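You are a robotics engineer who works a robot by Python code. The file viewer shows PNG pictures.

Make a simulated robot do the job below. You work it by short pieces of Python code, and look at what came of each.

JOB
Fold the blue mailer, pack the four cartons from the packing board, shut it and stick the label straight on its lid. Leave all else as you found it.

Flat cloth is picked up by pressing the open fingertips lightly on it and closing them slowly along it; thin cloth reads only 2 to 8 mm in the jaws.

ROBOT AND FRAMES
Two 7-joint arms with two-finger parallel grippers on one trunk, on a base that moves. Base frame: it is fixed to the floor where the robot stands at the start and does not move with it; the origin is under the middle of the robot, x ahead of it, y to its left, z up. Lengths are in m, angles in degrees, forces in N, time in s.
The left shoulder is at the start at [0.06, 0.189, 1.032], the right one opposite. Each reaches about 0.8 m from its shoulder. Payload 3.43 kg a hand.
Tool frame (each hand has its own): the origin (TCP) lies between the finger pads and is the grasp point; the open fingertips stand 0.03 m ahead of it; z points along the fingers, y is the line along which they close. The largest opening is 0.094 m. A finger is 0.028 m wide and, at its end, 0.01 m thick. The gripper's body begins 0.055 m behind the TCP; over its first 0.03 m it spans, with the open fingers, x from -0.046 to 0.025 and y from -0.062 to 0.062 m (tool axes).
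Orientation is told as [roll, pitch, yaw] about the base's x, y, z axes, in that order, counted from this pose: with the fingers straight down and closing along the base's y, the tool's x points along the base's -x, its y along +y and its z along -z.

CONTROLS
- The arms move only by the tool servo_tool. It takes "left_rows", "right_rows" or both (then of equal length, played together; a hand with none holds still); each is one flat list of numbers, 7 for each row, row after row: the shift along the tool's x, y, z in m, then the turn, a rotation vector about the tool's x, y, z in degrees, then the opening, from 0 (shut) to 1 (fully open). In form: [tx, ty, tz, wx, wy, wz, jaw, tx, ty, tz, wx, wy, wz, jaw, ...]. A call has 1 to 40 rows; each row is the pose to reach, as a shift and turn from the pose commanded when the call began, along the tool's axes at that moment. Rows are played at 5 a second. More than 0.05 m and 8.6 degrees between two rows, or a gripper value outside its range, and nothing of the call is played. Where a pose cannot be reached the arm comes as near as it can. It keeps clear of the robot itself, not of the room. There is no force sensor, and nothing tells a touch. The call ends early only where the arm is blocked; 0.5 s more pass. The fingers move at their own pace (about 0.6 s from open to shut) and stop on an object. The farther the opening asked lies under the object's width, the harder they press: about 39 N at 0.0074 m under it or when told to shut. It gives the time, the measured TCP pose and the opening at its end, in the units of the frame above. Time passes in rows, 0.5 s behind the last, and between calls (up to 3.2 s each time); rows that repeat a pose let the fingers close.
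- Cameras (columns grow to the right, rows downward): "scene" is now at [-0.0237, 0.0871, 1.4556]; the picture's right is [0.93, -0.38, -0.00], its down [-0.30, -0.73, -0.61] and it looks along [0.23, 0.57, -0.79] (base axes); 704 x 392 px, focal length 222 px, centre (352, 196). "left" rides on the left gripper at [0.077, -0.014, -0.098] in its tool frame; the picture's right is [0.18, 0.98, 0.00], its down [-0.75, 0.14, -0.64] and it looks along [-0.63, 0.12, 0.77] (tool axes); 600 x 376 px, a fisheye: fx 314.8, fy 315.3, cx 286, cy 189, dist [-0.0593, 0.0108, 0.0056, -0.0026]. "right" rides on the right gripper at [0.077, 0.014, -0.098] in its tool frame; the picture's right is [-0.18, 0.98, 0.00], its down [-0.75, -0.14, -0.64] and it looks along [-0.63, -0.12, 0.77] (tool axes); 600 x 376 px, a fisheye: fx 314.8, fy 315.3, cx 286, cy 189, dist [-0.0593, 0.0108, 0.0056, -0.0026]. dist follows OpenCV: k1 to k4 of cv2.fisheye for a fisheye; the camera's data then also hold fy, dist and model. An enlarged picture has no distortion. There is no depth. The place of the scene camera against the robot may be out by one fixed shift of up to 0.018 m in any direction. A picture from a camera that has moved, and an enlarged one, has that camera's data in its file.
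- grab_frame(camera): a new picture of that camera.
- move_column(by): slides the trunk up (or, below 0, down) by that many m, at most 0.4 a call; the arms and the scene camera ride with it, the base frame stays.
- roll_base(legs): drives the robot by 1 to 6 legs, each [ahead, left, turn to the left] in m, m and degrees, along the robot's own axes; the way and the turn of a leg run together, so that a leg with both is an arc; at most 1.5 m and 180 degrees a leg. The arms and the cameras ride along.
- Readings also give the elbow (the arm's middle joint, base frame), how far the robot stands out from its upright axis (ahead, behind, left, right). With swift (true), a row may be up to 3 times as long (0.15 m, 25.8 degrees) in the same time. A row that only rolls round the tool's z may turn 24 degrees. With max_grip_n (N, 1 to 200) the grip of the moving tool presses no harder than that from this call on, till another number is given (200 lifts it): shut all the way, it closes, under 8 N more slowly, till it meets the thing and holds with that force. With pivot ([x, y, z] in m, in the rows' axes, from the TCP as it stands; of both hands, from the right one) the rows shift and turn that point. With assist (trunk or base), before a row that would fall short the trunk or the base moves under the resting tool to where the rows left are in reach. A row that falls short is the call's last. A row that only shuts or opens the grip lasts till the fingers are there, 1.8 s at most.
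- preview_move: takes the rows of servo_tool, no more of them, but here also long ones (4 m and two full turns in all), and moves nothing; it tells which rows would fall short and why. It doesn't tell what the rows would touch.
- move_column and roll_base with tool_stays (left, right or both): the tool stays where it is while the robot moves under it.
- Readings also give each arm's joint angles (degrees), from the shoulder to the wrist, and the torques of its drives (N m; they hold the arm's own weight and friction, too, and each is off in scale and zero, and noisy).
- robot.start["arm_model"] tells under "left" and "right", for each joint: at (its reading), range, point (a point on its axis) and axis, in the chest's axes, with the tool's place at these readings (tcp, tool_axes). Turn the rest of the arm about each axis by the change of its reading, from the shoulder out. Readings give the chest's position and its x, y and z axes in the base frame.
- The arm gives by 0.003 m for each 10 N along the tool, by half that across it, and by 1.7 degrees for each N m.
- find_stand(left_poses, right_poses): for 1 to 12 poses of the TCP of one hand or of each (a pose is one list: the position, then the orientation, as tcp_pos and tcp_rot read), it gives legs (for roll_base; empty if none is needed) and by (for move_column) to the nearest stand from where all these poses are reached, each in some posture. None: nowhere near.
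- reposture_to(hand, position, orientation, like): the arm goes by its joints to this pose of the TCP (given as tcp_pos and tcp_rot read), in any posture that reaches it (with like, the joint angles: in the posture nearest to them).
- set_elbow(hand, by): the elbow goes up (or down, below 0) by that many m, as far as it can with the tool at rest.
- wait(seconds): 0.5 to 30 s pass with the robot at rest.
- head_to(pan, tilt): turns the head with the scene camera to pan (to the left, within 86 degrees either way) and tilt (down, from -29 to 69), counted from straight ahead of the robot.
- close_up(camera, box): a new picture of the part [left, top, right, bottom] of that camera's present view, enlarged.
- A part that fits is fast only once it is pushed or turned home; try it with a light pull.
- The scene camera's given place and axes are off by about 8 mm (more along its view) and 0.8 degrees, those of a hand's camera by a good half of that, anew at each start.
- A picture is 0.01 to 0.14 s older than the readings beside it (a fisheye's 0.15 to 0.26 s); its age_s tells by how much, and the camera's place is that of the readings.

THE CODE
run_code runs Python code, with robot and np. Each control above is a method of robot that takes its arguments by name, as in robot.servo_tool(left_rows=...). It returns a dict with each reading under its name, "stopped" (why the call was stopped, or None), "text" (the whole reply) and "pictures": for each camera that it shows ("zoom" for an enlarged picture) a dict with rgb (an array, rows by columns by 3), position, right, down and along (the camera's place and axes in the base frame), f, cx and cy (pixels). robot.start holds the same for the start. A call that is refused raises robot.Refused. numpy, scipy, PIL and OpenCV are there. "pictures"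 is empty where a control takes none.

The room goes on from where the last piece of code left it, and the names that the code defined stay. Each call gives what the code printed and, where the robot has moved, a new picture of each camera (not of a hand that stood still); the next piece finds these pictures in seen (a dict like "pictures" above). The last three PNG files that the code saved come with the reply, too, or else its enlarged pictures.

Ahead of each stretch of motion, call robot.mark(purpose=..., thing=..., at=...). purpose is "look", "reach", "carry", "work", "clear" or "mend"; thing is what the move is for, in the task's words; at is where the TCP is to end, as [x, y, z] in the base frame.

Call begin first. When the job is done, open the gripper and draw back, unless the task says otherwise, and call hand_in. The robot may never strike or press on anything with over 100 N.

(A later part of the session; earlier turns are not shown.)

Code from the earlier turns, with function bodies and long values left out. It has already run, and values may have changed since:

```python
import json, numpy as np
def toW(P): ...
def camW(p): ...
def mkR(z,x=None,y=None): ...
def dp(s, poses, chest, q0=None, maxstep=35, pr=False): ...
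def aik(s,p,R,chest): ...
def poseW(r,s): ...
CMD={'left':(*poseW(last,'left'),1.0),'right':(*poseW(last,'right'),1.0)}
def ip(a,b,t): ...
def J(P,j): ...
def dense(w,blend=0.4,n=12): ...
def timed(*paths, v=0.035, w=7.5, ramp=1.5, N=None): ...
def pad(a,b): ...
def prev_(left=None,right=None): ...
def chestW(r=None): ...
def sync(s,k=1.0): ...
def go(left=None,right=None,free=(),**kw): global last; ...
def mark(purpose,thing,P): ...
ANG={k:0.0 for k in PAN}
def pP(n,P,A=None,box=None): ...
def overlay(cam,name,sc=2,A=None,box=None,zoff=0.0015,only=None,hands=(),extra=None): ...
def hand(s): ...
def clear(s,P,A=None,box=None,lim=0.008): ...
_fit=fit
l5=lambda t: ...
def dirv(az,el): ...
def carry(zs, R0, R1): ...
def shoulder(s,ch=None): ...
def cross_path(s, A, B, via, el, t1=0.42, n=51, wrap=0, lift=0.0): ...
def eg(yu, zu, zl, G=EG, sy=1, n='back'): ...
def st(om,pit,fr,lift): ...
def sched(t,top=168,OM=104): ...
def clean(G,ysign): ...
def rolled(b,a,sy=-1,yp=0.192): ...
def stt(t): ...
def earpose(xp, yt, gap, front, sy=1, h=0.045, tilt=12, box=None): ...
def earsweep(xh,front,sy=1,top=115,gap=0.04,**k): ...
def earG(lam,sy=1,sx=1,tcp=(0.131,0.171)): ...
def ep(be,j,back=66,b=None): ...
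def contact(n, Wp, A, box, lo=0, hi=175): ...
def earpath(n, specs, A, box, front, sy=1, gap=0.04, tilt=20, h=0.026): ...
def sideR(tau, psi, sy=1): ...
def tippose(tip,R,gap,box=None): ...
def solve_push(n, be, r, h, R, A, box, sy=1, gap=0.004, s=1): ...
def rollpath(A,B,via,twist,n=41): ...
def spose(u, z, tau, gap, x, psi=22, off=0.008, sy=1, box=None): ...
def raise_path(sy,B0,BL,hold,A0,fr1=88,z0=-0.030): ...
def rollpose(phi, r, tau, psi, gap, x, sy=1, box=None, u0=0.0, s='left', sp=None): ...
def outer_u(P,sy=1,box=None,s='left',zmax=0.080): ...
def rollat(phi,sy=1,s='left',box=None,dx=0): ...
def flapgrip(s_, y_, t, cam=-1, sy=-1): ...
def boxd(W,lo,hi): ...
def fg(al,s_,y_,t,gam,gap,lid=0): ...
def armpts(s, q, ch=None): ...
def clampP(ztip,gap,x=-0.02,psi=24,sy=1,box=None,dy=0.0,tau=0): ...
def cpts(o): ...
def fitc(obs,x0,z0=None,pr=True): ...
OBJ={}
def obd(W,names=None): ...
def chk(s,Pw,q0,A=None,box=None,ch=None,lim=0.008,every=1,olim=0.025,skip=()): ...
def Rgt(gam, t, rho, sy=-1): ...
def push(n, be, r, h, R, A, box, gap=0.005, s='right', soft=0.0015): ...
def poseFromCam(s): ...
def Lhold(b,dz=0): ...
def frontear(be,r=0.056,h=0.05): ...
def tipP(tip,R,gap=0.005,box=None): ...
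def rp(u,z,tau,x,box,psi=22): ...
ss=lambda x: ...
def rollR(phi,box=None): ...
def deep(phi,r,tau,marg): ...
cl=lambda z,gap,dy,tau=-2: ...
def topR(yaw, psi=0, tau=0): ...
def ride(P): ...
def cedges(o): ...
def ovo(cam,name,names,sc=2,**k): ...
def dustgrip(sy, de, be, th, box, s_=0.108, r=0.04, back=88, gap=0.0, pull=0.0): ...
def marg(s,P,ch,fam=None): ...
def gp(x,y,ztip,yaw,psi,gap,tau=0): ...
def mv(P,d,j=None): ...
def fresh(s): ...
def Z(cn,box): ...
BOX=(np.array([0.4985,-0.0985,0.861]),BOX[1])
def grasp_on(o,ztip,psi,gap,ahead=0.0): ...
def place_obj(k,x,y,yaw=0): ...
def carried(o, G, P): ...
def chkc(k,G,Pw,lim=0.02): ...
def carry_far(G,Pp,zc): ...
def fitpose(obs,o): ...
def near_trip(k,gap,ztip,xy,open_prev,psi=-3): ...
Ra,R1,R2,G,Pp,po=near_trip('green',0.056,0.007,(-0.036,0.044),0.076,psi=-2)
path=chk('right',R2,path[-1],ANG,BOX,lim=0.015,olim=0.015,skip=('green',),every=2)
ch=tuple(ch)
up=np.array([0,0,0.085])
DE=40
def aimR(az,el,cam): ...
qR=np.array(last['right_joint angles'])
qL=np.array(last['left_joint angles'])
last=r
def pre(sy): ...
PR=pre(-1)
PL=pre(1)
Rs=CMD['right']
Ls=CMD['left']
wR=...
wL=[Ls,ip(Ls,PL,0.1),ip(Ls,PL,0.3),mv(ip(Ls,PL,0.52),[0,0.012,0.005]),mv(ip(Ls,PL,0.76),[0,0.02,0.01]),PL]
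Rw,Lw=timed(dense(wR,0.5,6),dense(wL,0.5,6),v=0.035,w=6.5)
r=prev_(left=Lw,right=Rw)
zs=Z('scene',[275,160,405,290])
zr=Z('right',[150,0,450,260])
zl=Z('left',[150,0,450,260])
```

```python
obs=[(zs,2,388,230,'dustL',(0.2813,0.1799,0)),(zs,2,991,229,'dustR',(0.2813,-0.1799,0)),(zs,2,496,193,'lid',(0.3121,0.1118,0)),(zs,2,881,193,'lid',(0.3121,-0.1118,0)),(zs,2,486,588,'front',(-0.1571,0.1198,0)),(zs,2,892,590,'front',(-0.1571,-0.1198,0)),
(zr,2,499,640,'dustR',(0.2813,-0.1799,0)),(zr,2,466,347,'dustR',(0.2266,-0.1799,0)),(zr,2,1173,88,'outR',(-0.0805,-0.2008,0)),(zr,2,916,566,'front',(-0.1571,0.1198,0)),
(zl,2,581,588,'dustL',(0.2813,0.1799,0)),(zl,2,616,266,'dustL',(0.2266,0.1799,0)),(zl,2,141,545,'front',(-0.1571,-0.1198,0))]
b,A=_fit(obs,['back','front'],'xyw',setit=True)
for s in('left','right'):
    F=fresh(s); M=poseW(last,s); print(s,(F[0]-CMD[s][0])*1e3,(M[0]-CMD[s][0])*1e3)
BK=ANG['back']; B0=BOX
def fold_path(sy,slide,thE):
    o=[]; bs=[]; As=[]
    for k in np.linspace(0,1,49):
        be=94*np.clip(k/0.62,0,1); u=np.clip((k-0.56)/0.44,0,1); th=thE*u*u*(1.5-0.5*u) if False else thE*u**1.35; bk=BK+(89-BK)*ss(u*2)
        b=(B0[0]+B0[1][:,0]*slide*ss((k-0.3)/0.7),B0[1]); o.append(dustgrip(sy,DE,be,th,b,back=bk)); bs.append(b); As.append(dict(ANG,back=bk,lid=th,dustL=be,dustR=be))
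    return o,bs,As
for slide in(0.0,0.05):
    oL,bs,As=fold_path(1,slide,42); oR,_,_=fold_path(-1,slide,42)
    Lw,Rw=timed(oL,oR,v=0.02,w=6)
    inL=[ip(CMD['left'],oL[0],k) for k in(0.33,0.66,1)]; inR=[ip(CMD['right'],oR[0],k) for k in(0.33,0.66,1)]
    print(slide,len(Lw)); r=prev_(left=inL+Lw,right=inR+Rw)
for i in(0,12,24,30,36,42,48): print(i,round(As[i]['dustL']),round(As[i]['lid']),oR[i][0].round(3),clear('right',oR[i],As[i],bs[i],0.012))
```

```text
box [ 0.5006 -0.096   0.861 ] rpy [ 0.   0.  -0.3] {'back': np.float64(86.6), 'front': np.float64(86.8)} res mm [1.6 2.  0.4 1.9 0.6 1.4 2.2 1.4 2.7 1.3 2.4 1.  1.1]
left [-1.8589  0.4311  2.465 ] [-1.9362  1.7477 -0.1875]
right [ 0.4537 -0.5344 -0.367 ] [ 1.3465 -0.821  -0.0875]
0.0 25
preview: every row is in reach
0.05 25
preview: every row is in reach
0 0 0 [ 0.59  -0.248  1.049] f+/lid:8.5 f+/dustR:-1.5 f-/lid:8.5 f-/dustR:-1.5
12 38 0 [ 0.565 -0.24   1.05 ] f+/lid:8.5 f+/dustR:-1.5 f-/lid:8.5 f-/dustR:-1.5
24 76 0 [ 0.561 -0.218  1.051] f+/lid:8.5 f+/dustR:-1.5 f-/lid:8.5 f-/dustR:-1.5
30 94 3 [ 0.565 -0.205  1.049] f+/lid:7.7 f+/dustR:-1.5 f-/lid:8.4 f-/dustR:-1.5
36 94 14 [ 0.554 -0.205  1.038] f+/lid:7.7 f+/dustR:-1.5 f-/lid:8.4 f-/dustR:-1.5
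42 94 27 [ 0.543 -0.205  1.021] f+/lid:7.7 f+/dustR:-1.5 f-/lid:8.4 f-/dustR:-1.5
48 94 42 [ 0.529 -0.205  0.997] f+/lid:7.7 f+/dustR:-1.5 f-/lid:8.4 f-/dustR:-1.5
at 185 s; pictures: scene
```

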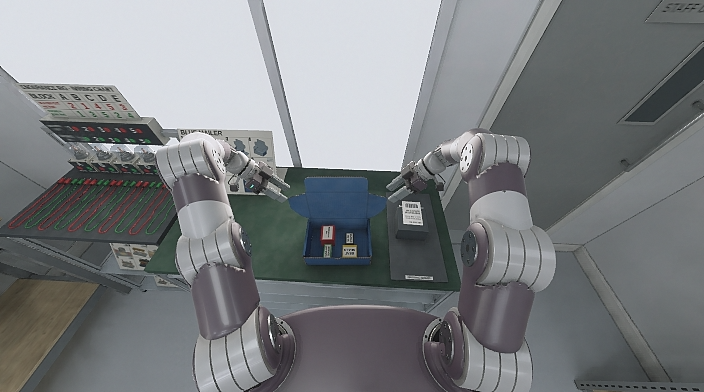

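```python
def tuckgrip(sy,be,th,box,cam=1,gam=20,gap=0.0,pull=0.0,back=89,r=0.040):
    g=np.radians(gam); z=np.array([-np.sin(g),-sy*np.cos(g),0]); x=cam*np.array([np.cos(g),-sy*np.sin(g),0])
    return J(pP('tuck',(np.array([0.3121+r,sy*0.086,0])-pull*z,mkR(z,x=x)),dict(ANG,back=back,lid=th,tuck=be),box),gap/0.094)
def vgrip(be,th,box,y=-0.02,a=0.034,c=0.040,tau=22,back=89,extra=0.0,lift=0.0):
    # right hand astride the lid's front corner: far finger on the lid a from the corner, near finger on the tuck c from it
    A=dict(ANG,back=back,lid=th,tuck=be); p1=pP('lid',[0.3121-a,y,-0.0012],A,box); p2=pP('tuck',[0.3121+c,y,-0.0012],A,box)
    yy=(p2-p1)/np.linalg.norm(p2-p1); ey=box[1][:,1]; d=np.cross(yy,ey); d=d if d[2]<0 else -d
    z=d*np.cos(np.radians(tau))+ey*np.sin(np.radians(tau)); R=mkR(z,y=yy)
    if R[:,0]@ey>0: R=mkR(z,y=-yy)
    return ((p1+p2)/2-(0.03+lift)*z-0.013*R[:,0],R,(np.linalg.norm(p2-p1)+extra)/0.094)
for slide in(0.0,0.04):
    oL,bs,As=fold_path(1,slide,42); oR,_,_=fold_path(-1,slide,42); bE=bs[-1]; AE=As[-1]; ch=chestW()
    for cam in(1,-1):
        n,p=dp('left',[tuckgrip(1,0,42,bE,cam,pull=0.06)]+[tuckgrip(1,be,42,bE,cam) for be in np.linspace(0,86,8)],ch,None,30); print(slide,'cam',cam,n,[q.round().astype(int).tolist() for q in(p[0],p[-1])] if n else '')
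        print('    ',[clear('left',tuckgrip(1,be,42,bE,cam),dict(AE,tuck=be),bE,0.008) for be in(0,86)])
    Ps=[vgrip(86,42,bE,lift=0.04),vgrip(86,42,bE),vgrip(104,50,bE),vgrip(104,62,bE),vgrip(104,72,bE)]
    for P in Ps: print('  V',P[0].round(3),P[1][:,2].round(2),round(P[2]*0.094,3),marg('right',P,ch,-1),marg('right',P,ch,1))
    print(clear('right',Ps[-1],dict(AE,tuck=104,lid=72),bE,0.01))
    n,p=dp('left',oL[::3],ch,np.array(last['left_joint angles']),45); print('L end',n,p[-1].round()); n,p=dp('right',oR[::3],ch,np.array(last['right_joint angles']),45); print('R end',n,p[-1].round())
```

```text
0.0 cam 1 9 [[38, 32, 44, 89, -117, -81, 150], [30, 59, 54, 65, -103, -102, 57]]
     ['f+/tuck:-1.5 f-/tuck:-1.5', 'f+/tuck:-1.5 f+/dustL:4.2 f-/tuck:-1.5']
0.0 cam -1 9 [[38, 32, 44, 89, -117, -81, -30], [30, 59, 54, 65, -103, -102, -123]]
     ['f+/tuck:-1.5 f-/tuck:-1.5', 'f+/tuck:-1.5 f-/tuck:-1.5 f-/dustL:4.2']
  V [ 0.478 -0.13   1.102] [-0.03  0.37 -0.93] 0.056 (26, [-138, -32, 76]) (22, [42, 32, -104])
  V [ 0.477 -0.115  1.065] [-0.03  0.37 -0.93] 0.056 (31, [-133, -29, 72]) (26, [47, 29, -108])
  V [ 0.459 -0.115  1.045] [ 0.27  0.37 -0.89] 0.048 (38, [-59, -13, -3]) (23, [85, 11, -147])
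  V [ 0.441 -0.115  1.017] [ 0.45  0.37 -0.81] 0.048 (39, [-6, -30, -54]) (0, [161, 10, 138])
  V [ 0.429 -0.115  0.992] [ 0.58  0.37 -0.72] 0.048 (41, [6, -48, -64]) None
f+/front:6.7 f+/tuck:-0.4 f-/lid:-0.3
L end 17 [  -8.   46.   68.   93.   11. -106.    8.]
R end 17 [-45.  61.  38. 104.  47. -96.  19.]
0.04 cam 1 9 [[34, 35, 44, 81, -114, -83, 156], [27, 61, 55, 55, -98, -103, 65]]
     ['f+/tuck:-1.5 f-/tuck:-1.5', 'f+/tuck:-1.5 f+/dustL:4.2 f-/tuck:-1.5']
0.04 cam -1 9 [[34, 35, 44, 81, -114, -83, -24], [27, 61, 55, 55, -98, -103, -115]]
     ['f+/tuck:-1.5 f-/tuck:-1.5', 'f+/tuck:-1.5 f-/tuck:-1.5 f-/dustL:4.2']
  V [ 0.518 -0.13   1.102] [-0.03  0.37 -0.93] 0.056 (20, [-144, -38, 81]) (17, [36, 38, -99])
  V [ 0.517 -0.115  1.065] [-0.03  0.37 -0.93] 0.056 (24, [-140, -34, 78]) (21, [40, 34, -102])
  V [ 0.499 -0.115  1.045] [ 0.27  0.37 -0.89] 0.048 (46, [-79, -13, 15]) (33, [75, 13, -139])
  V [ 0.481 -0.115  1.017] [ 0.45  0.37 -0.81] 0.048 (43, [-13, -26, -52]) (11, [149, 11, 148])
  V [ 0.469 -0.115  0.992] [ 0.58  0.37 -0.72] 0.048 (44, [2, -42, -65]) None
f+/front:6.7 f+/tuck:-0.4 f-/lid:-0.3
L end 17 [  -6.   55.   49.  100.    9. -105.    7.]
R end 17 [-38.  61.  35. 100.  40. -93.  13.]
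at 185 s; pictures: none, as the robot has not moved
```

```python
def outpose(sy,b,th,ds,dr,gap=0.024,pitch=0):
    P=dustgrip(sy,DE-pitch,94,th,b,s_=0.108+ds,r=0.040+dr,back=89,gap=gap); return P
for slide in(0.0,0.025):
    oL,bs,As=fold_path(1,slide,42); oR,_,_=fold_path(-1,slide,42)
    Lw,Rw=timed(oL,oR,v=0.02,w=6)
    inL=[ip(CMD['left'],oL[0],k) for k in(0.33,0.66,1)]; inR=[ip(CMD['right'],oR[0],k) for k in(0.33,0.66,1)]
    eL=[outpose(1,bs[-1],42,0.075*k,0.025*k) for k in(0.25,0.5,0.75,1)]; eR=[outpose(-1,bs[-1],42,0.075*k,0.025*k) for k in(0.25,0.5,0.75,1)]
    r=prev_(left=inL+Lw+eL,right=inR+Rw+eR)
    print([clear('right',P,As[-1],bs[-1],0.012) for P in eR])
```

```text
preview: left hand would fall short: row 31, 32 (row 31: the arm would meet the robot's body; short by 0.017 m and 0.0 degrees; the last pose is in reach with the trunk moved by 0.1 m; with assist the robot looks for a place from which the rows are in reach)
right hand would fall short: row 30, 31, 32 (row 30: the arm would meet the robot's body; short by 0.006 m and 0.0 degrees; the last pose is in reach with the trunk moved by -0.15 m; with assist the robot looks for a place from which the rows are in reach)
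['f+/dustR:10.5 f-/dustR:10.5', 'f+/dustR:10.5 f-/dustR:10.5', 'f+/dustR:11.1 f-/dustR:11.1', '']
preview: left hand would fall short: row 32 (row 32: the arm would meet the robot's body; short by 0.017 m and 0.0 degrees; the last pose is in reach with the trunk moved by 0.05 m; with assist the robot looks for a place from which the rows are in reach)
right hand would fall short: row 32 (row 32: the arm would meet the robot's body; short by 0.019 m and 0.0 degrees; the last pose is in reach with the trunk moved by -0.15 m; with assist the robot looks for a place from which the rows are in reach)
['f+/dustR:10.5 f-/dustR:10.5', 'f+/dustR:10.5 f-/dustR:10.5', 'f+/dustR:11.1 f-/dustR:11.1', '']
at 185 s; pictures: scene
```

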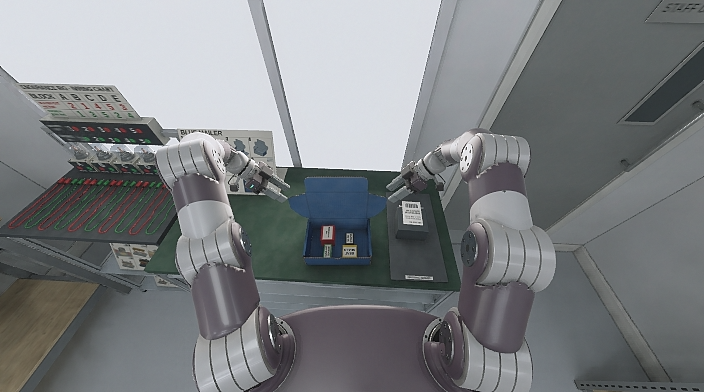

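```python
SL=0.055
oL,bs,As=fold_path(1,SL,42); oR,_,_=fold_path(-1,SL,42)
for s in('left','right'):
    F=fresh(s); M=poseW(last,s); CMD[s]=ip(CMD[s],((F[0]+M[0])/2,F[1],CMD[s][2]),0.7)
inL=timed(dense([CMD['left'],mv(oL[0],[0,0,0],0.42)],0),v=0.024,w=6); inR=timed(dense([CMD['right'],mv(oR[0],[0,0,0],0.42)],0),v=0.024,w=6)
inL,inR=pad(inL,inR); inL+=[mv(oL[0],[0,0,0],0.15),oL[0],oL[0]]; inR+=[mv(oR[0],[0,0,0],0.15),oR[0],oR[0]]
mark('reach','side flaps of the lid',oR[0])
go(left=inL,right=inR,max_grip_n=200)
if max(last['left_finger_gap'],last['right_finger_gap'])<0.008 and min(last['left_finger_gap'],last['right_finger_gap'])>0.0058:
    Lw,Rw=timed(oL[:32],oR[:32],v=0.02,w=6)
    r=prev_(left=Lw,right=Rw)
    if 'every row' in r['text']:
        mark('work','side flaps of the lid',Rw[-1])
        go(left=Lw,right=Rw); BOX=bs[31]; ANG.update(As[31])
zs=Z('scene',[275,160,405,290]); overlay(zs,'a.png',2,only=['front','back','lid','tuck','dustL','dustR','spL','spR'])
zr=Z('right',[150,0,450,260]); overlay(zr,'b.png',2,only=['dustR','spR'],zoff=0)
zl=Z('left',[150,0,450,260]); overlay(zl,'c.png',2,only=['dustL','spL'],zoff=0)
```

```text
t 187.7 rows 8 chest [ 0.0606 -0.1593  1.2715 -0.5   ]
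left at [0.5931 0.0556 1.0471] err mm [ 1.7  0.3 -1.7] deg [-0.3  0.1 -0. ] gap 0.0066 q [18.4, 69.3, -12.0, 81.1, -139.2, -66.0, 47.4] tq [-1.03, -16.35, -9.27, -3.93, 0.91, -0.68, -0.1]
right at [ 0.5913 -0.2483  1.0502] err mm [ 1.7 -0.   1.4] deg [ 0.3  0.1 -0.2] gap 0.0065 q [3.6, 48.6, 23.3, 68.5, -130.6, -57.7, 53.6] tq [-0.95, -15.19, -6.52, -2.67, 0.46, -0.82, -0.05]
preview: every row is in reach
t 191.7 rows 18 chest [ 0.0599 -0.1587  1.273  -0.5   ]
left at [0.566  0.0125 1.0462] err mm [-1.  -0.1 -1.4] deg [-0.1  0.2  0. ] gap 0.0066 q [-4.5, 40.4, 11.1, 122.7, 9.7, -36.2, -1.3] tq [-0.47, -12.69, -7.47, -2.37, -0.34, -0.69, -0.12]
right at [ 0.5658 -0.2061  1.0485] err mm [ 0.2 -0.7  0.9] deg [ 0.  -0.1 -0.6] gap 0.0065 q [-26.7, -3.4, 96.5, 47.4, -85.4, 20.3, 109.5] tq [-1.08, -8.18, -5.33, -2.83, -0.31, -0.32, -0.05]
at 192 s; pictures: scene, right, left, a.png, b.png, c.png
```

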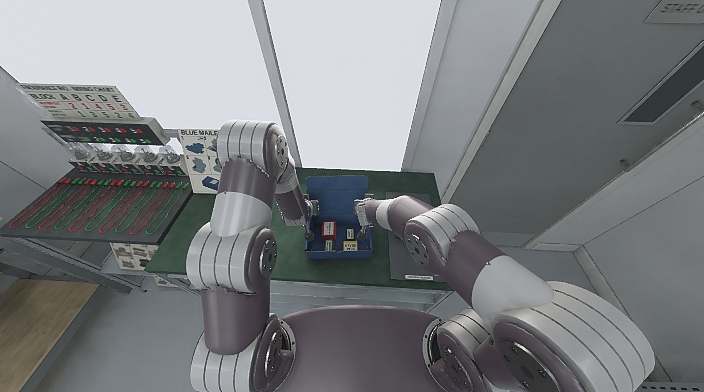

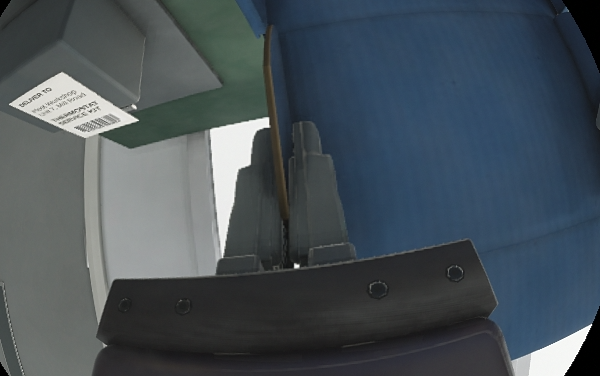

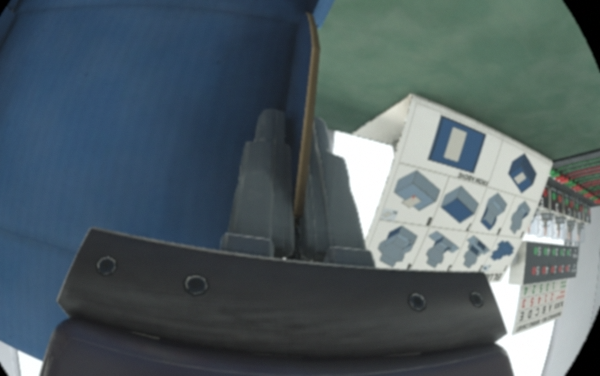

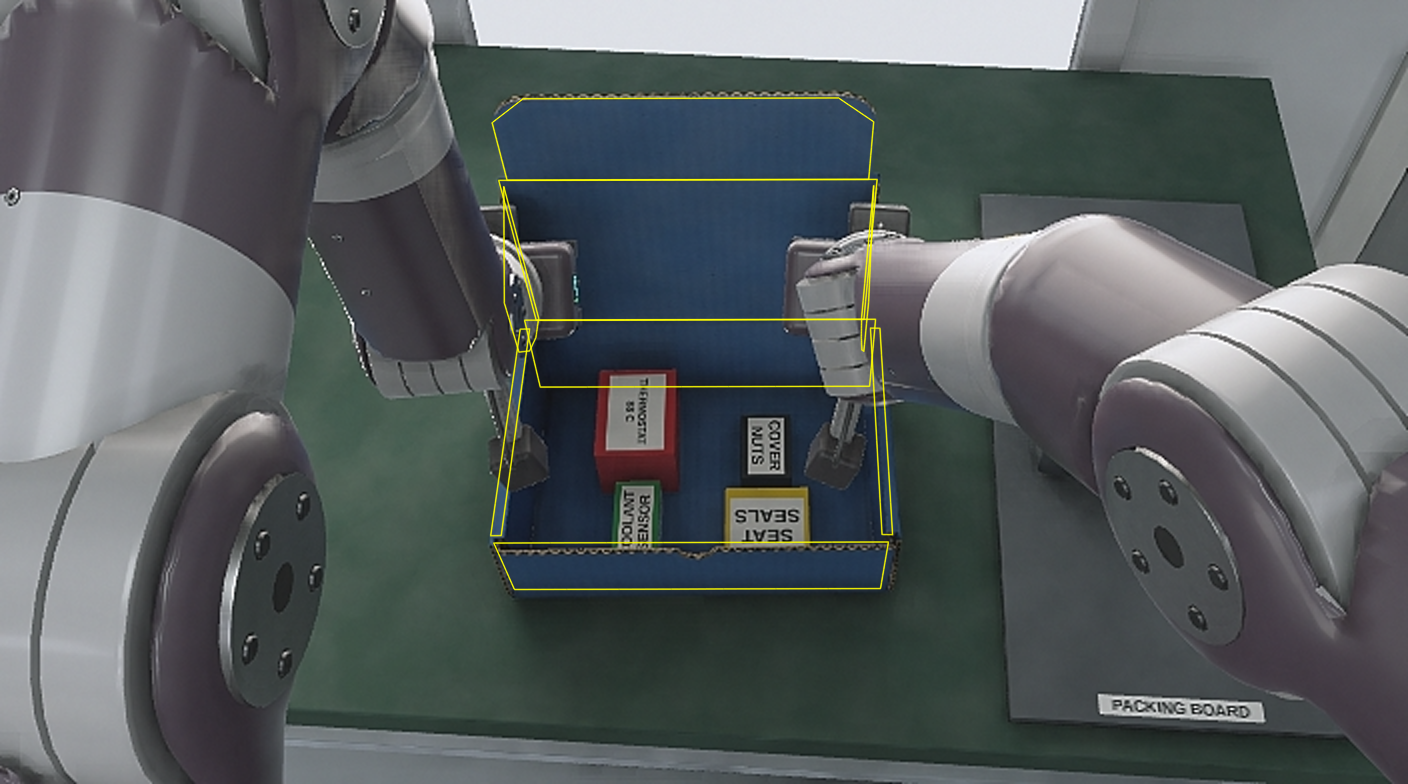

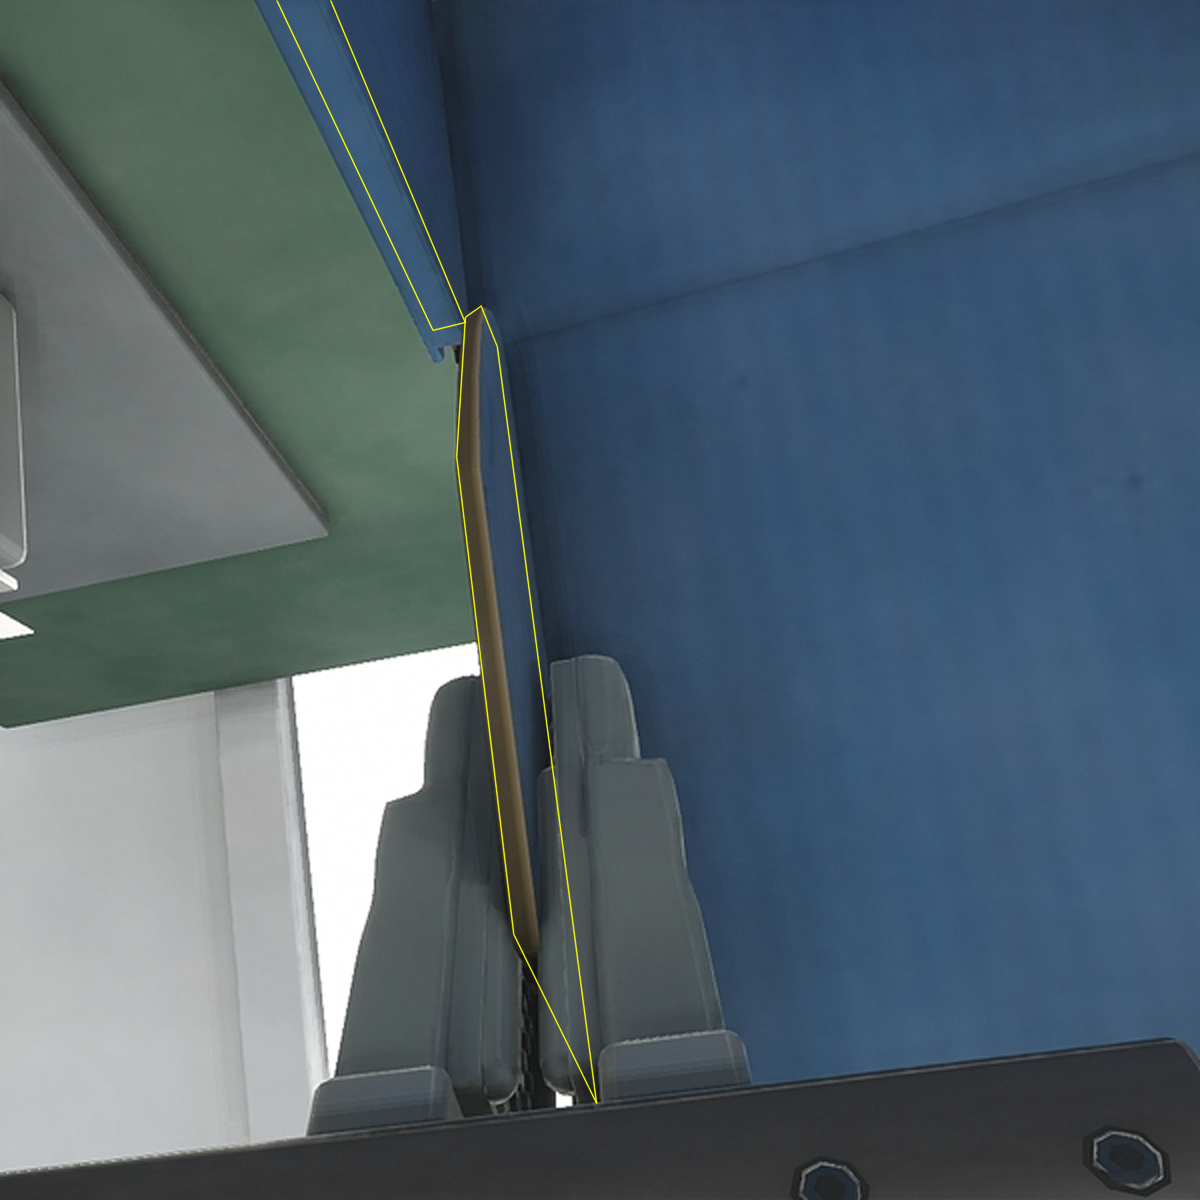

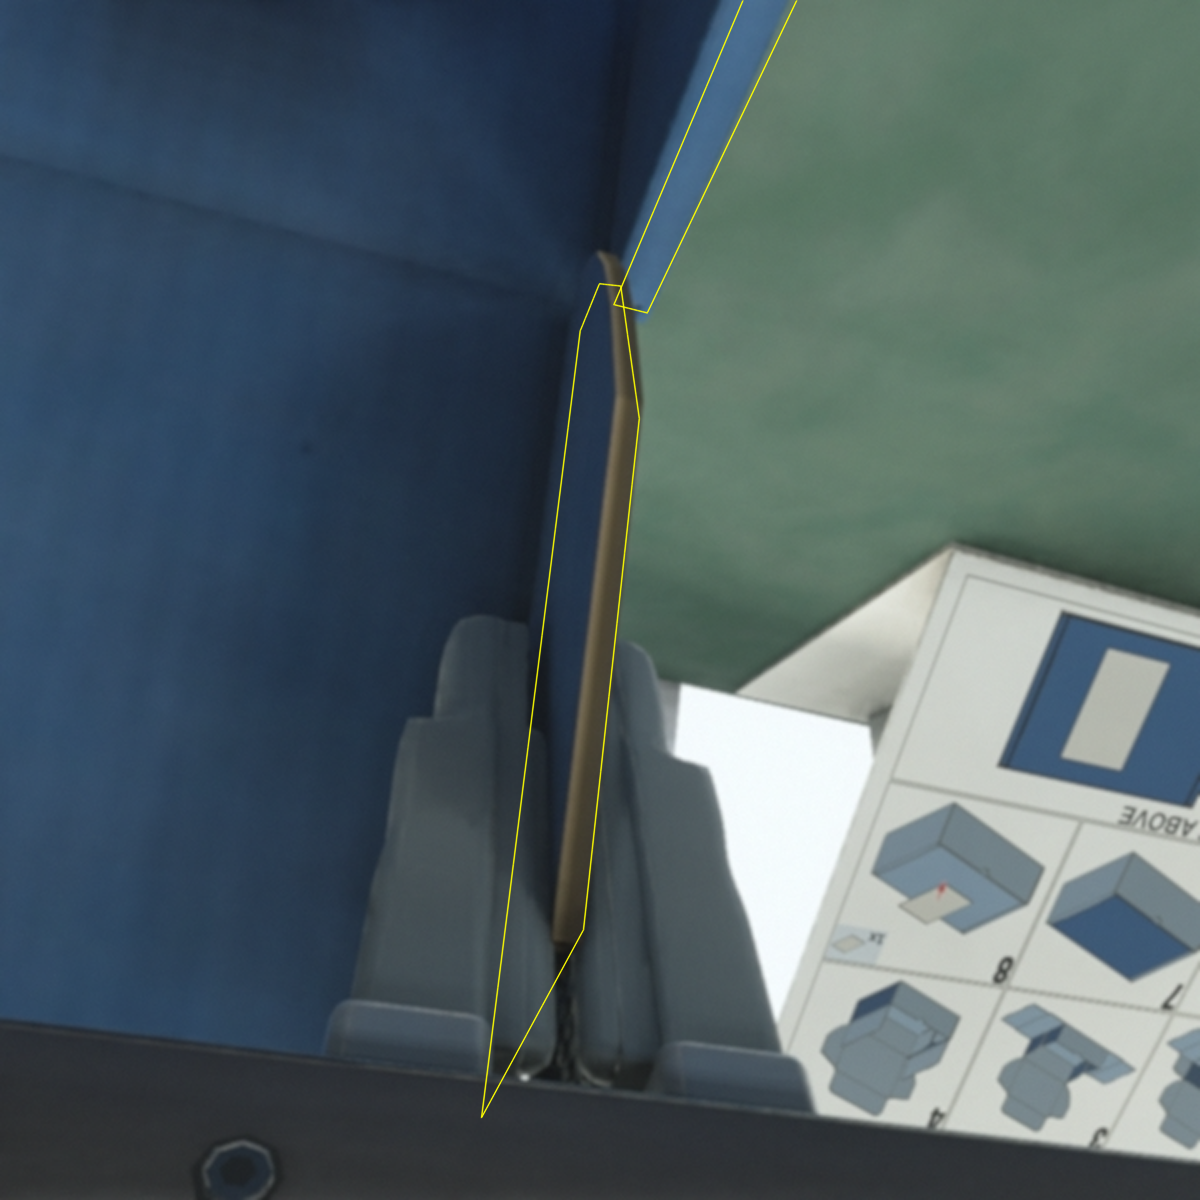

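```python
Lw,Rw=timed(oL[31:],oR[31:],v=0.02,w=5.5)
eL=[outpose(1,bs[-1],42,0.075*k,0.025*k) for k in(0.25,0.5,0.75,1)]; eR=[outpose(-1,bs[-1],42,0.075*k,0.025*k) for k in(0.25,0.5,0.75,1)]
print(len(Lw)); r=prev_(left=Lw+eL,right=Rw+eR)
qR=np.array(last['right_joint angles']); ch=chestW()
for P in [CMD['right']]+Rw[1::2]+[eR[-1]]:
    Q=aik('right',P[0],P[1],ch); a=Q[Q[:,5]>0]; b=Q[Q[:,5]<0]
    print(P[0].round(3),len(a),len(b),a[[0,-1]].round().astype(int).tolist() if len(a) else None)
n,p=dp('right',Rw+eR,ch,qR); print(n,[q.round().astype(int).tolist() for q in p[::2]])
print(last['right_elbow'],toW(last['right_elbow']))
```

```text
9
preview: right hand would fall short: row 7, 8, 9, 10, 11, 12, 13 (row 7: joint 3, 6, 7 at its end (1 is at the shoulder); short by 0.012 m and 6.0 degrees; another posture of the arm reaches the last pose; with assist the robot looks for a place from which the rows are in reach)
[ 0.566 -0.205  1.048] 14 14 [[-27, -2, 94, 50, -90, 20, 113], [-27, 44, 9, 115, -141, 32, 169]]
[ 0.56  -0.205  1.042] 11 14 [[-28, -1, 94, 54, -116, 26, 142], [-28, 28, 42, 98, -141, 39, 171]]
[ 0.553 -0.205  1.03 ] 5 14 [[-31, 6, 93, 60, -134, 42, 163], [-31, 16, 74, 76, -140, 48, 171]]
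[ 0.545 -0.205  1.016] 0 14 None
[ 0.536 -0.205  0.999] 0 14 None
[ 0.466 -0.203  1.037] 0 15 None
5 [[-27, 1, 88, 57, -104, 21, 129], [-30, 5, 87, 64, -131, 35, 159], [-32, 10, 93, 59, -138, 50, 168]]
[0.2376, 0.3521, 1.3881] [ 0.2484 -0.2837  1.3881]
at 192 s; pictures: scene
```

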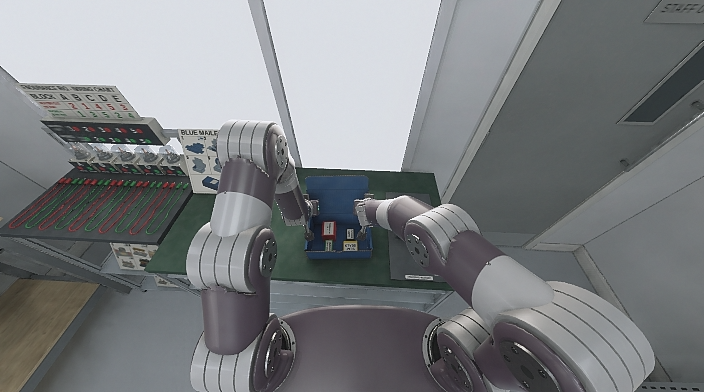

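```python
cs={}
for c in ['scene','left','right']:
    cs[c]=camW(robot.grab_frame(camera=c)['pictures'][c])
overlay(cs['scene'],'s.png',2); overlay(cs['left'],'l.png',2); overlay(cs['right'],'r.png',2)
print(last['text'])
```

```text
time: 191.7
left_tcp_pos: [0.3882, 0.7594, 1.0462]
left_tcp_rot: [-0.3, -41.8, 30.6]
left_finger_gap: 0.0066
left_joint angles: [-4.5, 40.4, 11.1, 122.7, 9.7, -36.2, -1.3]
left_joint torques: [-0.47, -12.69, -7.47, -2.37, -0.34, -0.69, -0.12]
left_elbow: [0.2124, 0.665, 1.4672]
right_tcp_pos: [0.4863, 0.564, 1.0485]
right_tcp_rot: [0.2, -42.1, 21.6]
right_finger_gap: 0.0065
right_joint angles: [-26.7, -3.4, 96.5, 47.4, -85.4, 20.3, 109.5]
right_joint torques: [-1.08, -8.18, -5.33, -2.83, -0.31, -0.32, -0.05]
right_elbow: [0.2376, 0.3521, 1.3881]
left joints allow a turn about the tool's z of: [170.0, -170.0]
right joints allow a turn about the tool's z of: [60.0, -340.0]
trunk travel left (down, up): [-0.845, 0.145]
robot x, y, heading: [0.0118, 0.3776, 26.2]
stands out: [0.539, 0.25, 0.26, 0.276]
chest position: [0.013, 0.379, 1.273]
chest axes: [[0.8957, 0.4447, -0.0012], [-0.4447, 0.8957, -0.0004], [0.0009, 0.0009, 1.0]]
head pan, tilt: [0.0, 50.0]
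at 192 s; pictures: s.png, l.png, r.png
```

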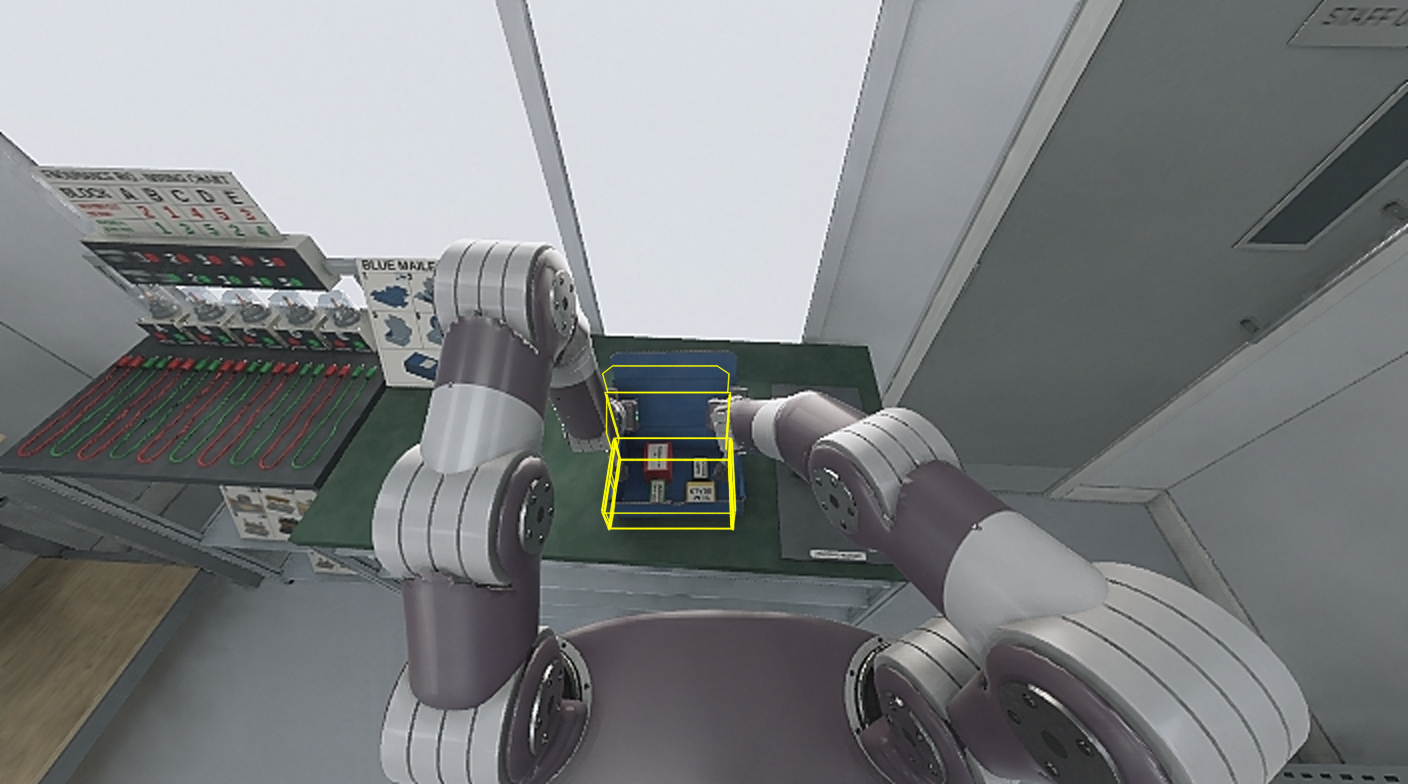

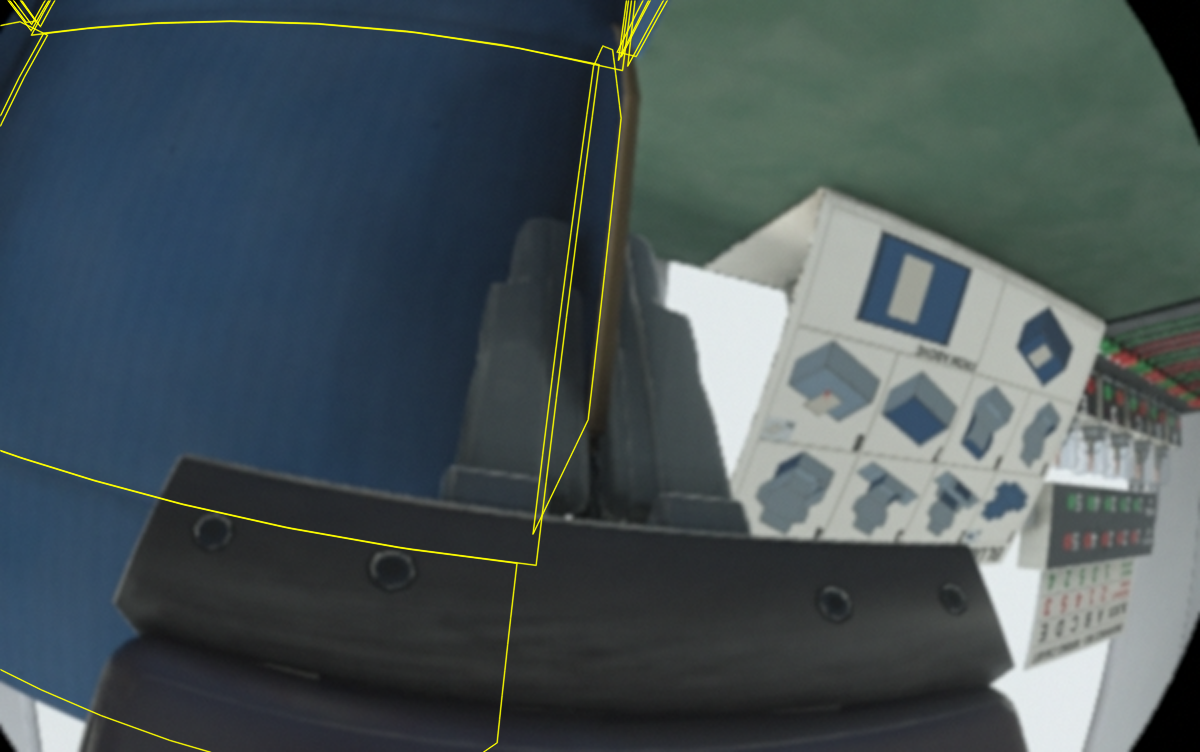

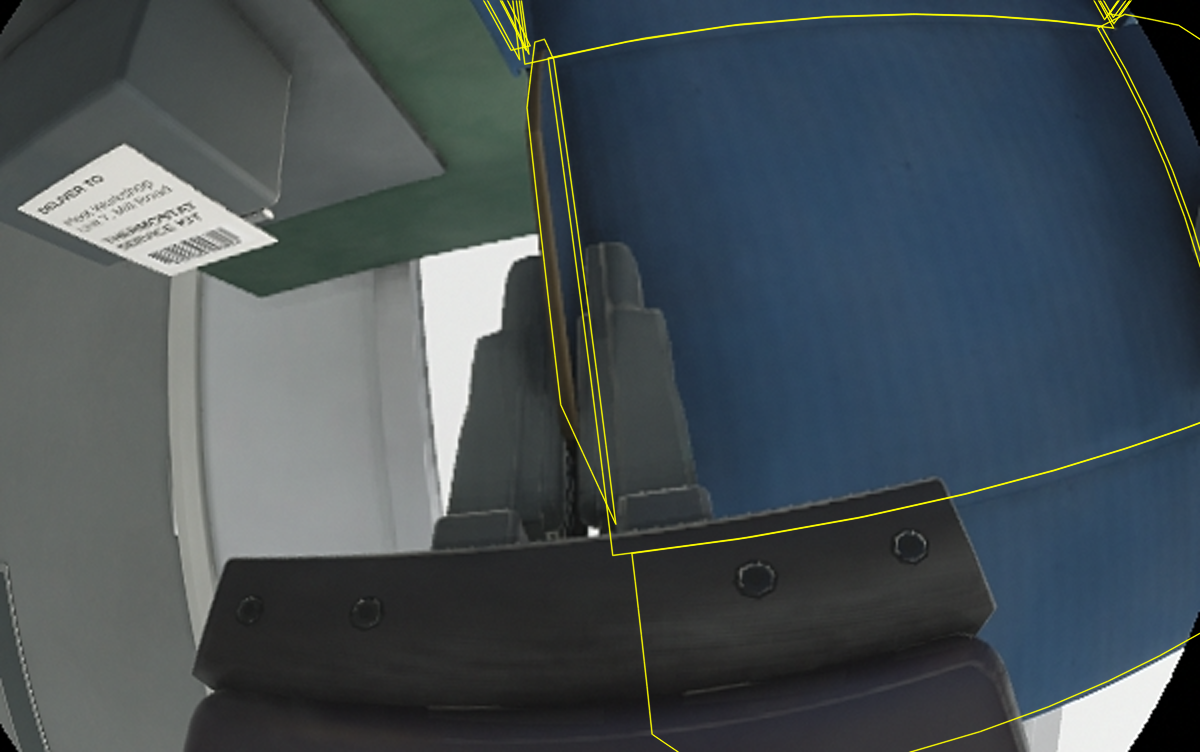

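```python
ch=chestW(); P=CMD['right']
Q=aik('right',P[0],P[1],ch)
for fam in(1,-1):
    q=Q[np.sign(Q[:,5])==fam]; print(fam,len(q))
    for x in q[::max(1,len(q)//14)]: print(x.round())
print(P)
```

```text
1 14
[-27.  -2.  94.  50. -90.  20. 113.]
[-27.   0.  89.  54. -95.  20. 119.]
[ -27.    2.   85.   59. -101.   20.  125.]
[ -27.    5.   80.   63. -106.   21.  131.]
[ -27.    7.   76.   67. -111.   21.  136.]
[ -27.   10.   71.   72. -116.   22.  141.]
[ -27.   13.   65.   76. -120.   23.  146.]
[ -27.   16.   60.   81. -124.   24.  150.]
[ -27.   19.   54.   85. -127.   25.  154.]
[ -27.   22.   47.   90. -131.   26.  157.]
[ -27.   26.   40.   95. -133.   28.  161.]
[ -27.   31.   32.  101. -136.   29.  164.]
[ -27.   36.   23.  107. -138.   31.  166.]
[ -27.   44.    9.  115. -141.   32.  169.]
-1 14
[-27.  -2.  94.  50.  90. -20. -67.]
[-27.   0.  89.  54.  85. -20. -61.]
[-27.   2.  85.  59.  79. -20. -55.]
[-27.   5.  80.  63.  74. -21. -49.]
[-27.   7.  76.  67.  69. -21. -44.]
[-27.  10.  71.  72.  64. -22. -39.]
[-27.  13.  65.  76.  60. -23. -34.]
[-27.  16.  60.  81.  56. -24. -30.]
[-27.  19.  54.  85.  53. -25. -26.]
[-27.  22.  47.  90.  49. -26. -23.]
[-27.  26.  40.  95.  47. -28. -19.]
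[-27.  31.  32. 101.  44. -29. -16.]
[-27.  36.  23. 107.  42. -31. -14.]
[-27.  44.   9. 115.  39. -32. -11.]
(array([ 0.5657, -0.2054,  1.0476]), array([[-0.7404,  0.0758,  0.6679],
       [ 0.0579,  0.9971, -0.0489],
       [-0.6697,  0.0025, -0.7427]]), 0.0)
at 192 s; pictures: none, as the robot has not moved
```

```python
ch=chestW()
for i in range(31,49,2):
    a=As[i]; print(i,round(a['lid'],1),bs[i][0].round(4),[ (de,marg('right',dustgrip(-1,de,94,a['lid'],bs[i],back=a['back']),ch,1)) for de in(40,30,20,10)])
```

```text
31 4.6 [ 0.5276 -0.0961  0.861 ] [(40, (26, [-120, 23, 146])), (30, (40, [-101, 15, 126])), (20, (42, [-50, 12, 74])), (10, (31, [-12, 23, 35]))]
33 7.9 [ 0.5325 -0.0962  0.861 ] [(40, (20, [-124, 27, 150])), (30, (35, [-111, 18, 137])), (20, (43, [-88, 11, 113])), (10, (38, [-23, 16, 46]))]
35 11.6 [ 0.5373 -0.0962  0.861 ] [(40, (15, [-129, 32, 157])), (30, (27, [-118, 21, 144])), (20, (41, [-105, 14, 130])), (10, (42, [-41, 12, 65]))]
37 15.6 [ 0.5418 -0.0962  0.861 ] [(40, (10, [-133, 37, 162])), (30, (18, [-127, 26, 154])), (20, (33, [-109, 16, 135])), (10, (44, [-82, 10, 107]))]
39 19.8 [ 0.5459 -0.0962  0.861 ] [(40, (6, [-136, 43, 165])), (30, (12, [-129, 30, 157])), (20, (23, [-117, 20, 144])), (10, (42, [-102, 12, 127]))]
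41 24.4 [ 0.5494 -0.0963  0.861 ] [(40, (3, [-138, 49, 168])), (30, (7, [-135, 38, 165])), (20, (17, [-127, 25, 154])), (10, (31, [-115, 15, 141]))]
43 29.2 [ 0.5523 -0.0963  0.861 ] [(40, None), (30, (3, [-138, 44, 168])), (20, (11, [-132, 31, 161])), (10, (22, [-123, 20, 149]))]
45 34.2 [ 0.5543 -0.0963  0.861 ] [(40, None), (30, (1, [-139, 50, 171])), (20, (5, [-136, 37, 165])), (10, (13, [-131, 26, 159]))]
47 39.3 [ 0.5554 -0.0963  0.861 ] [(40, None), (30, None), (20, (1, [-139, 45, 171])), (10, (7, [-135, 32, 165]))]
at 192 s; pictures: none, as the robot has not moved
```

```python
ch=chestW()
for dz in(0.1,0,-0.05,-0.1,-0.15,-0.2,-0.25):
    c=(ch[0],ch[1],ch[2]+dz,ch[3])
    print(dz,[(round(As[i]['lid']),marg('right',oR[i],c,1)) for i in(31,39,43,45,47,48)])
    print('    L',[(round(As[i]['lid']),marg('left',oL[i],c,-1)) for i in(31,39,45,48)])
```

```text
0.1 [(5, (15, [-127, 25, 154])), (20, (1, [-139, 46, 169])), (29, None), (34, None), (39, None), (42, None)]
    L [(5, (50, [9, -40, 0])), (20, (44, [8, -69, 3])), (34, (30, [8, -85, 4])), (42, (22, [9, -91, 4]))]
0 [(5, (26, [-120, 23, 146])), (20, (6, [-136, 43, 165])), (29, None), (34, None), (39, None), (42, None)]
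    L [(5, (41, [11, -30, -3])), (20, (41, [8, -61, 2])), (34, (30, [8, -85, 4])), (42, (22, [9, -93, 5]))]
-0.05 [(5, (29, [-116, 22, 141])), (20, (10, [-133, 40, 161])), (29, (1, [-137, 53, 167])), (34, None), (39, None), (42, None)]
    L [(5, (35, [13, -24, -6])), (20, (34, [9, -55, 1])), (34, (33, [8, -81, 3])), (42, (23, [9, -91, 4]))]
-0.1 [(5, (33, [-111, 21, 136])), (20, (13, [-131, 39, 159])), (29, (5, [-135, 50, 164])), (34, None), (39, None), (42, None)]
    L [(5, (29, [19, -17, -12])), (20, (29, [9, -49, 0])), (34, (34, [8, -77, 3])), (42, (26, [9, -87, 4]))]
-0.15 [(5, (31, [-90, 20, 113])), (20, (15, [-129, 38, 156])), (29, (6, [-133, 48, 162])), (34, (1, [-133, 52, 161])), (39, None), (42, None)]
    L [(5, (27, [35, -9, -29])), (20, (23, [11, -41, -2])), (34, (25, [9, -69, 2])), (42, (30, [9, -85, 3]))]
-0.2 [(5, (31, [-69, 21, 91])), (20, (19, [-125, 35, 151])), (29, (9, [-131, 46, 158])), (34, (3, [-133, 52, 161])), (39, None), (42, None)]
    L [(5, (22, [112, -6, -106])), (20, (18, [14, -31, -6])), (34, (19, [9, -61, 0])), (42, (22, [9, -79, 2]))]
-0.25 [(5, (26, [-49, 27, 70])), (20, (23, [-114, 31, 138])), (29, (11, [-127, 43, 153])), (34, (5, [-131, 49, 157])), (39, (0, [-132, 54, 159])), (42, None)]
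    L [(5, (8, [156, -13, -150])), (20, (16, [19, -22, -12])), (34, (14, [11, -51, -2])), (42, (16, [9, -69, 1]))]
at 192 s; pictures: none, as the robot has not moved
```

```python
zl=Z('left',[250,0,390,100]); zr=Z('right',[200,0,340,100]); zs=Z('scene',[285,170,390,275])
for z,n in((zl,'l.png'),(zr,'r.png'),(zs,'s.png')):
    z2=dict(z); z2['rgb']=np.clip((np.asarray(z['rgb'])/255.)**0.6*255,0,255); overlay(z2,n,1,only=['lid','dustL','dustR','spL','spR','tuck'])
print(zl['rgb'].shape)
```

```text
(600, 600, 3)
at 192 s; pictures: l.png, r.png, s.png
```

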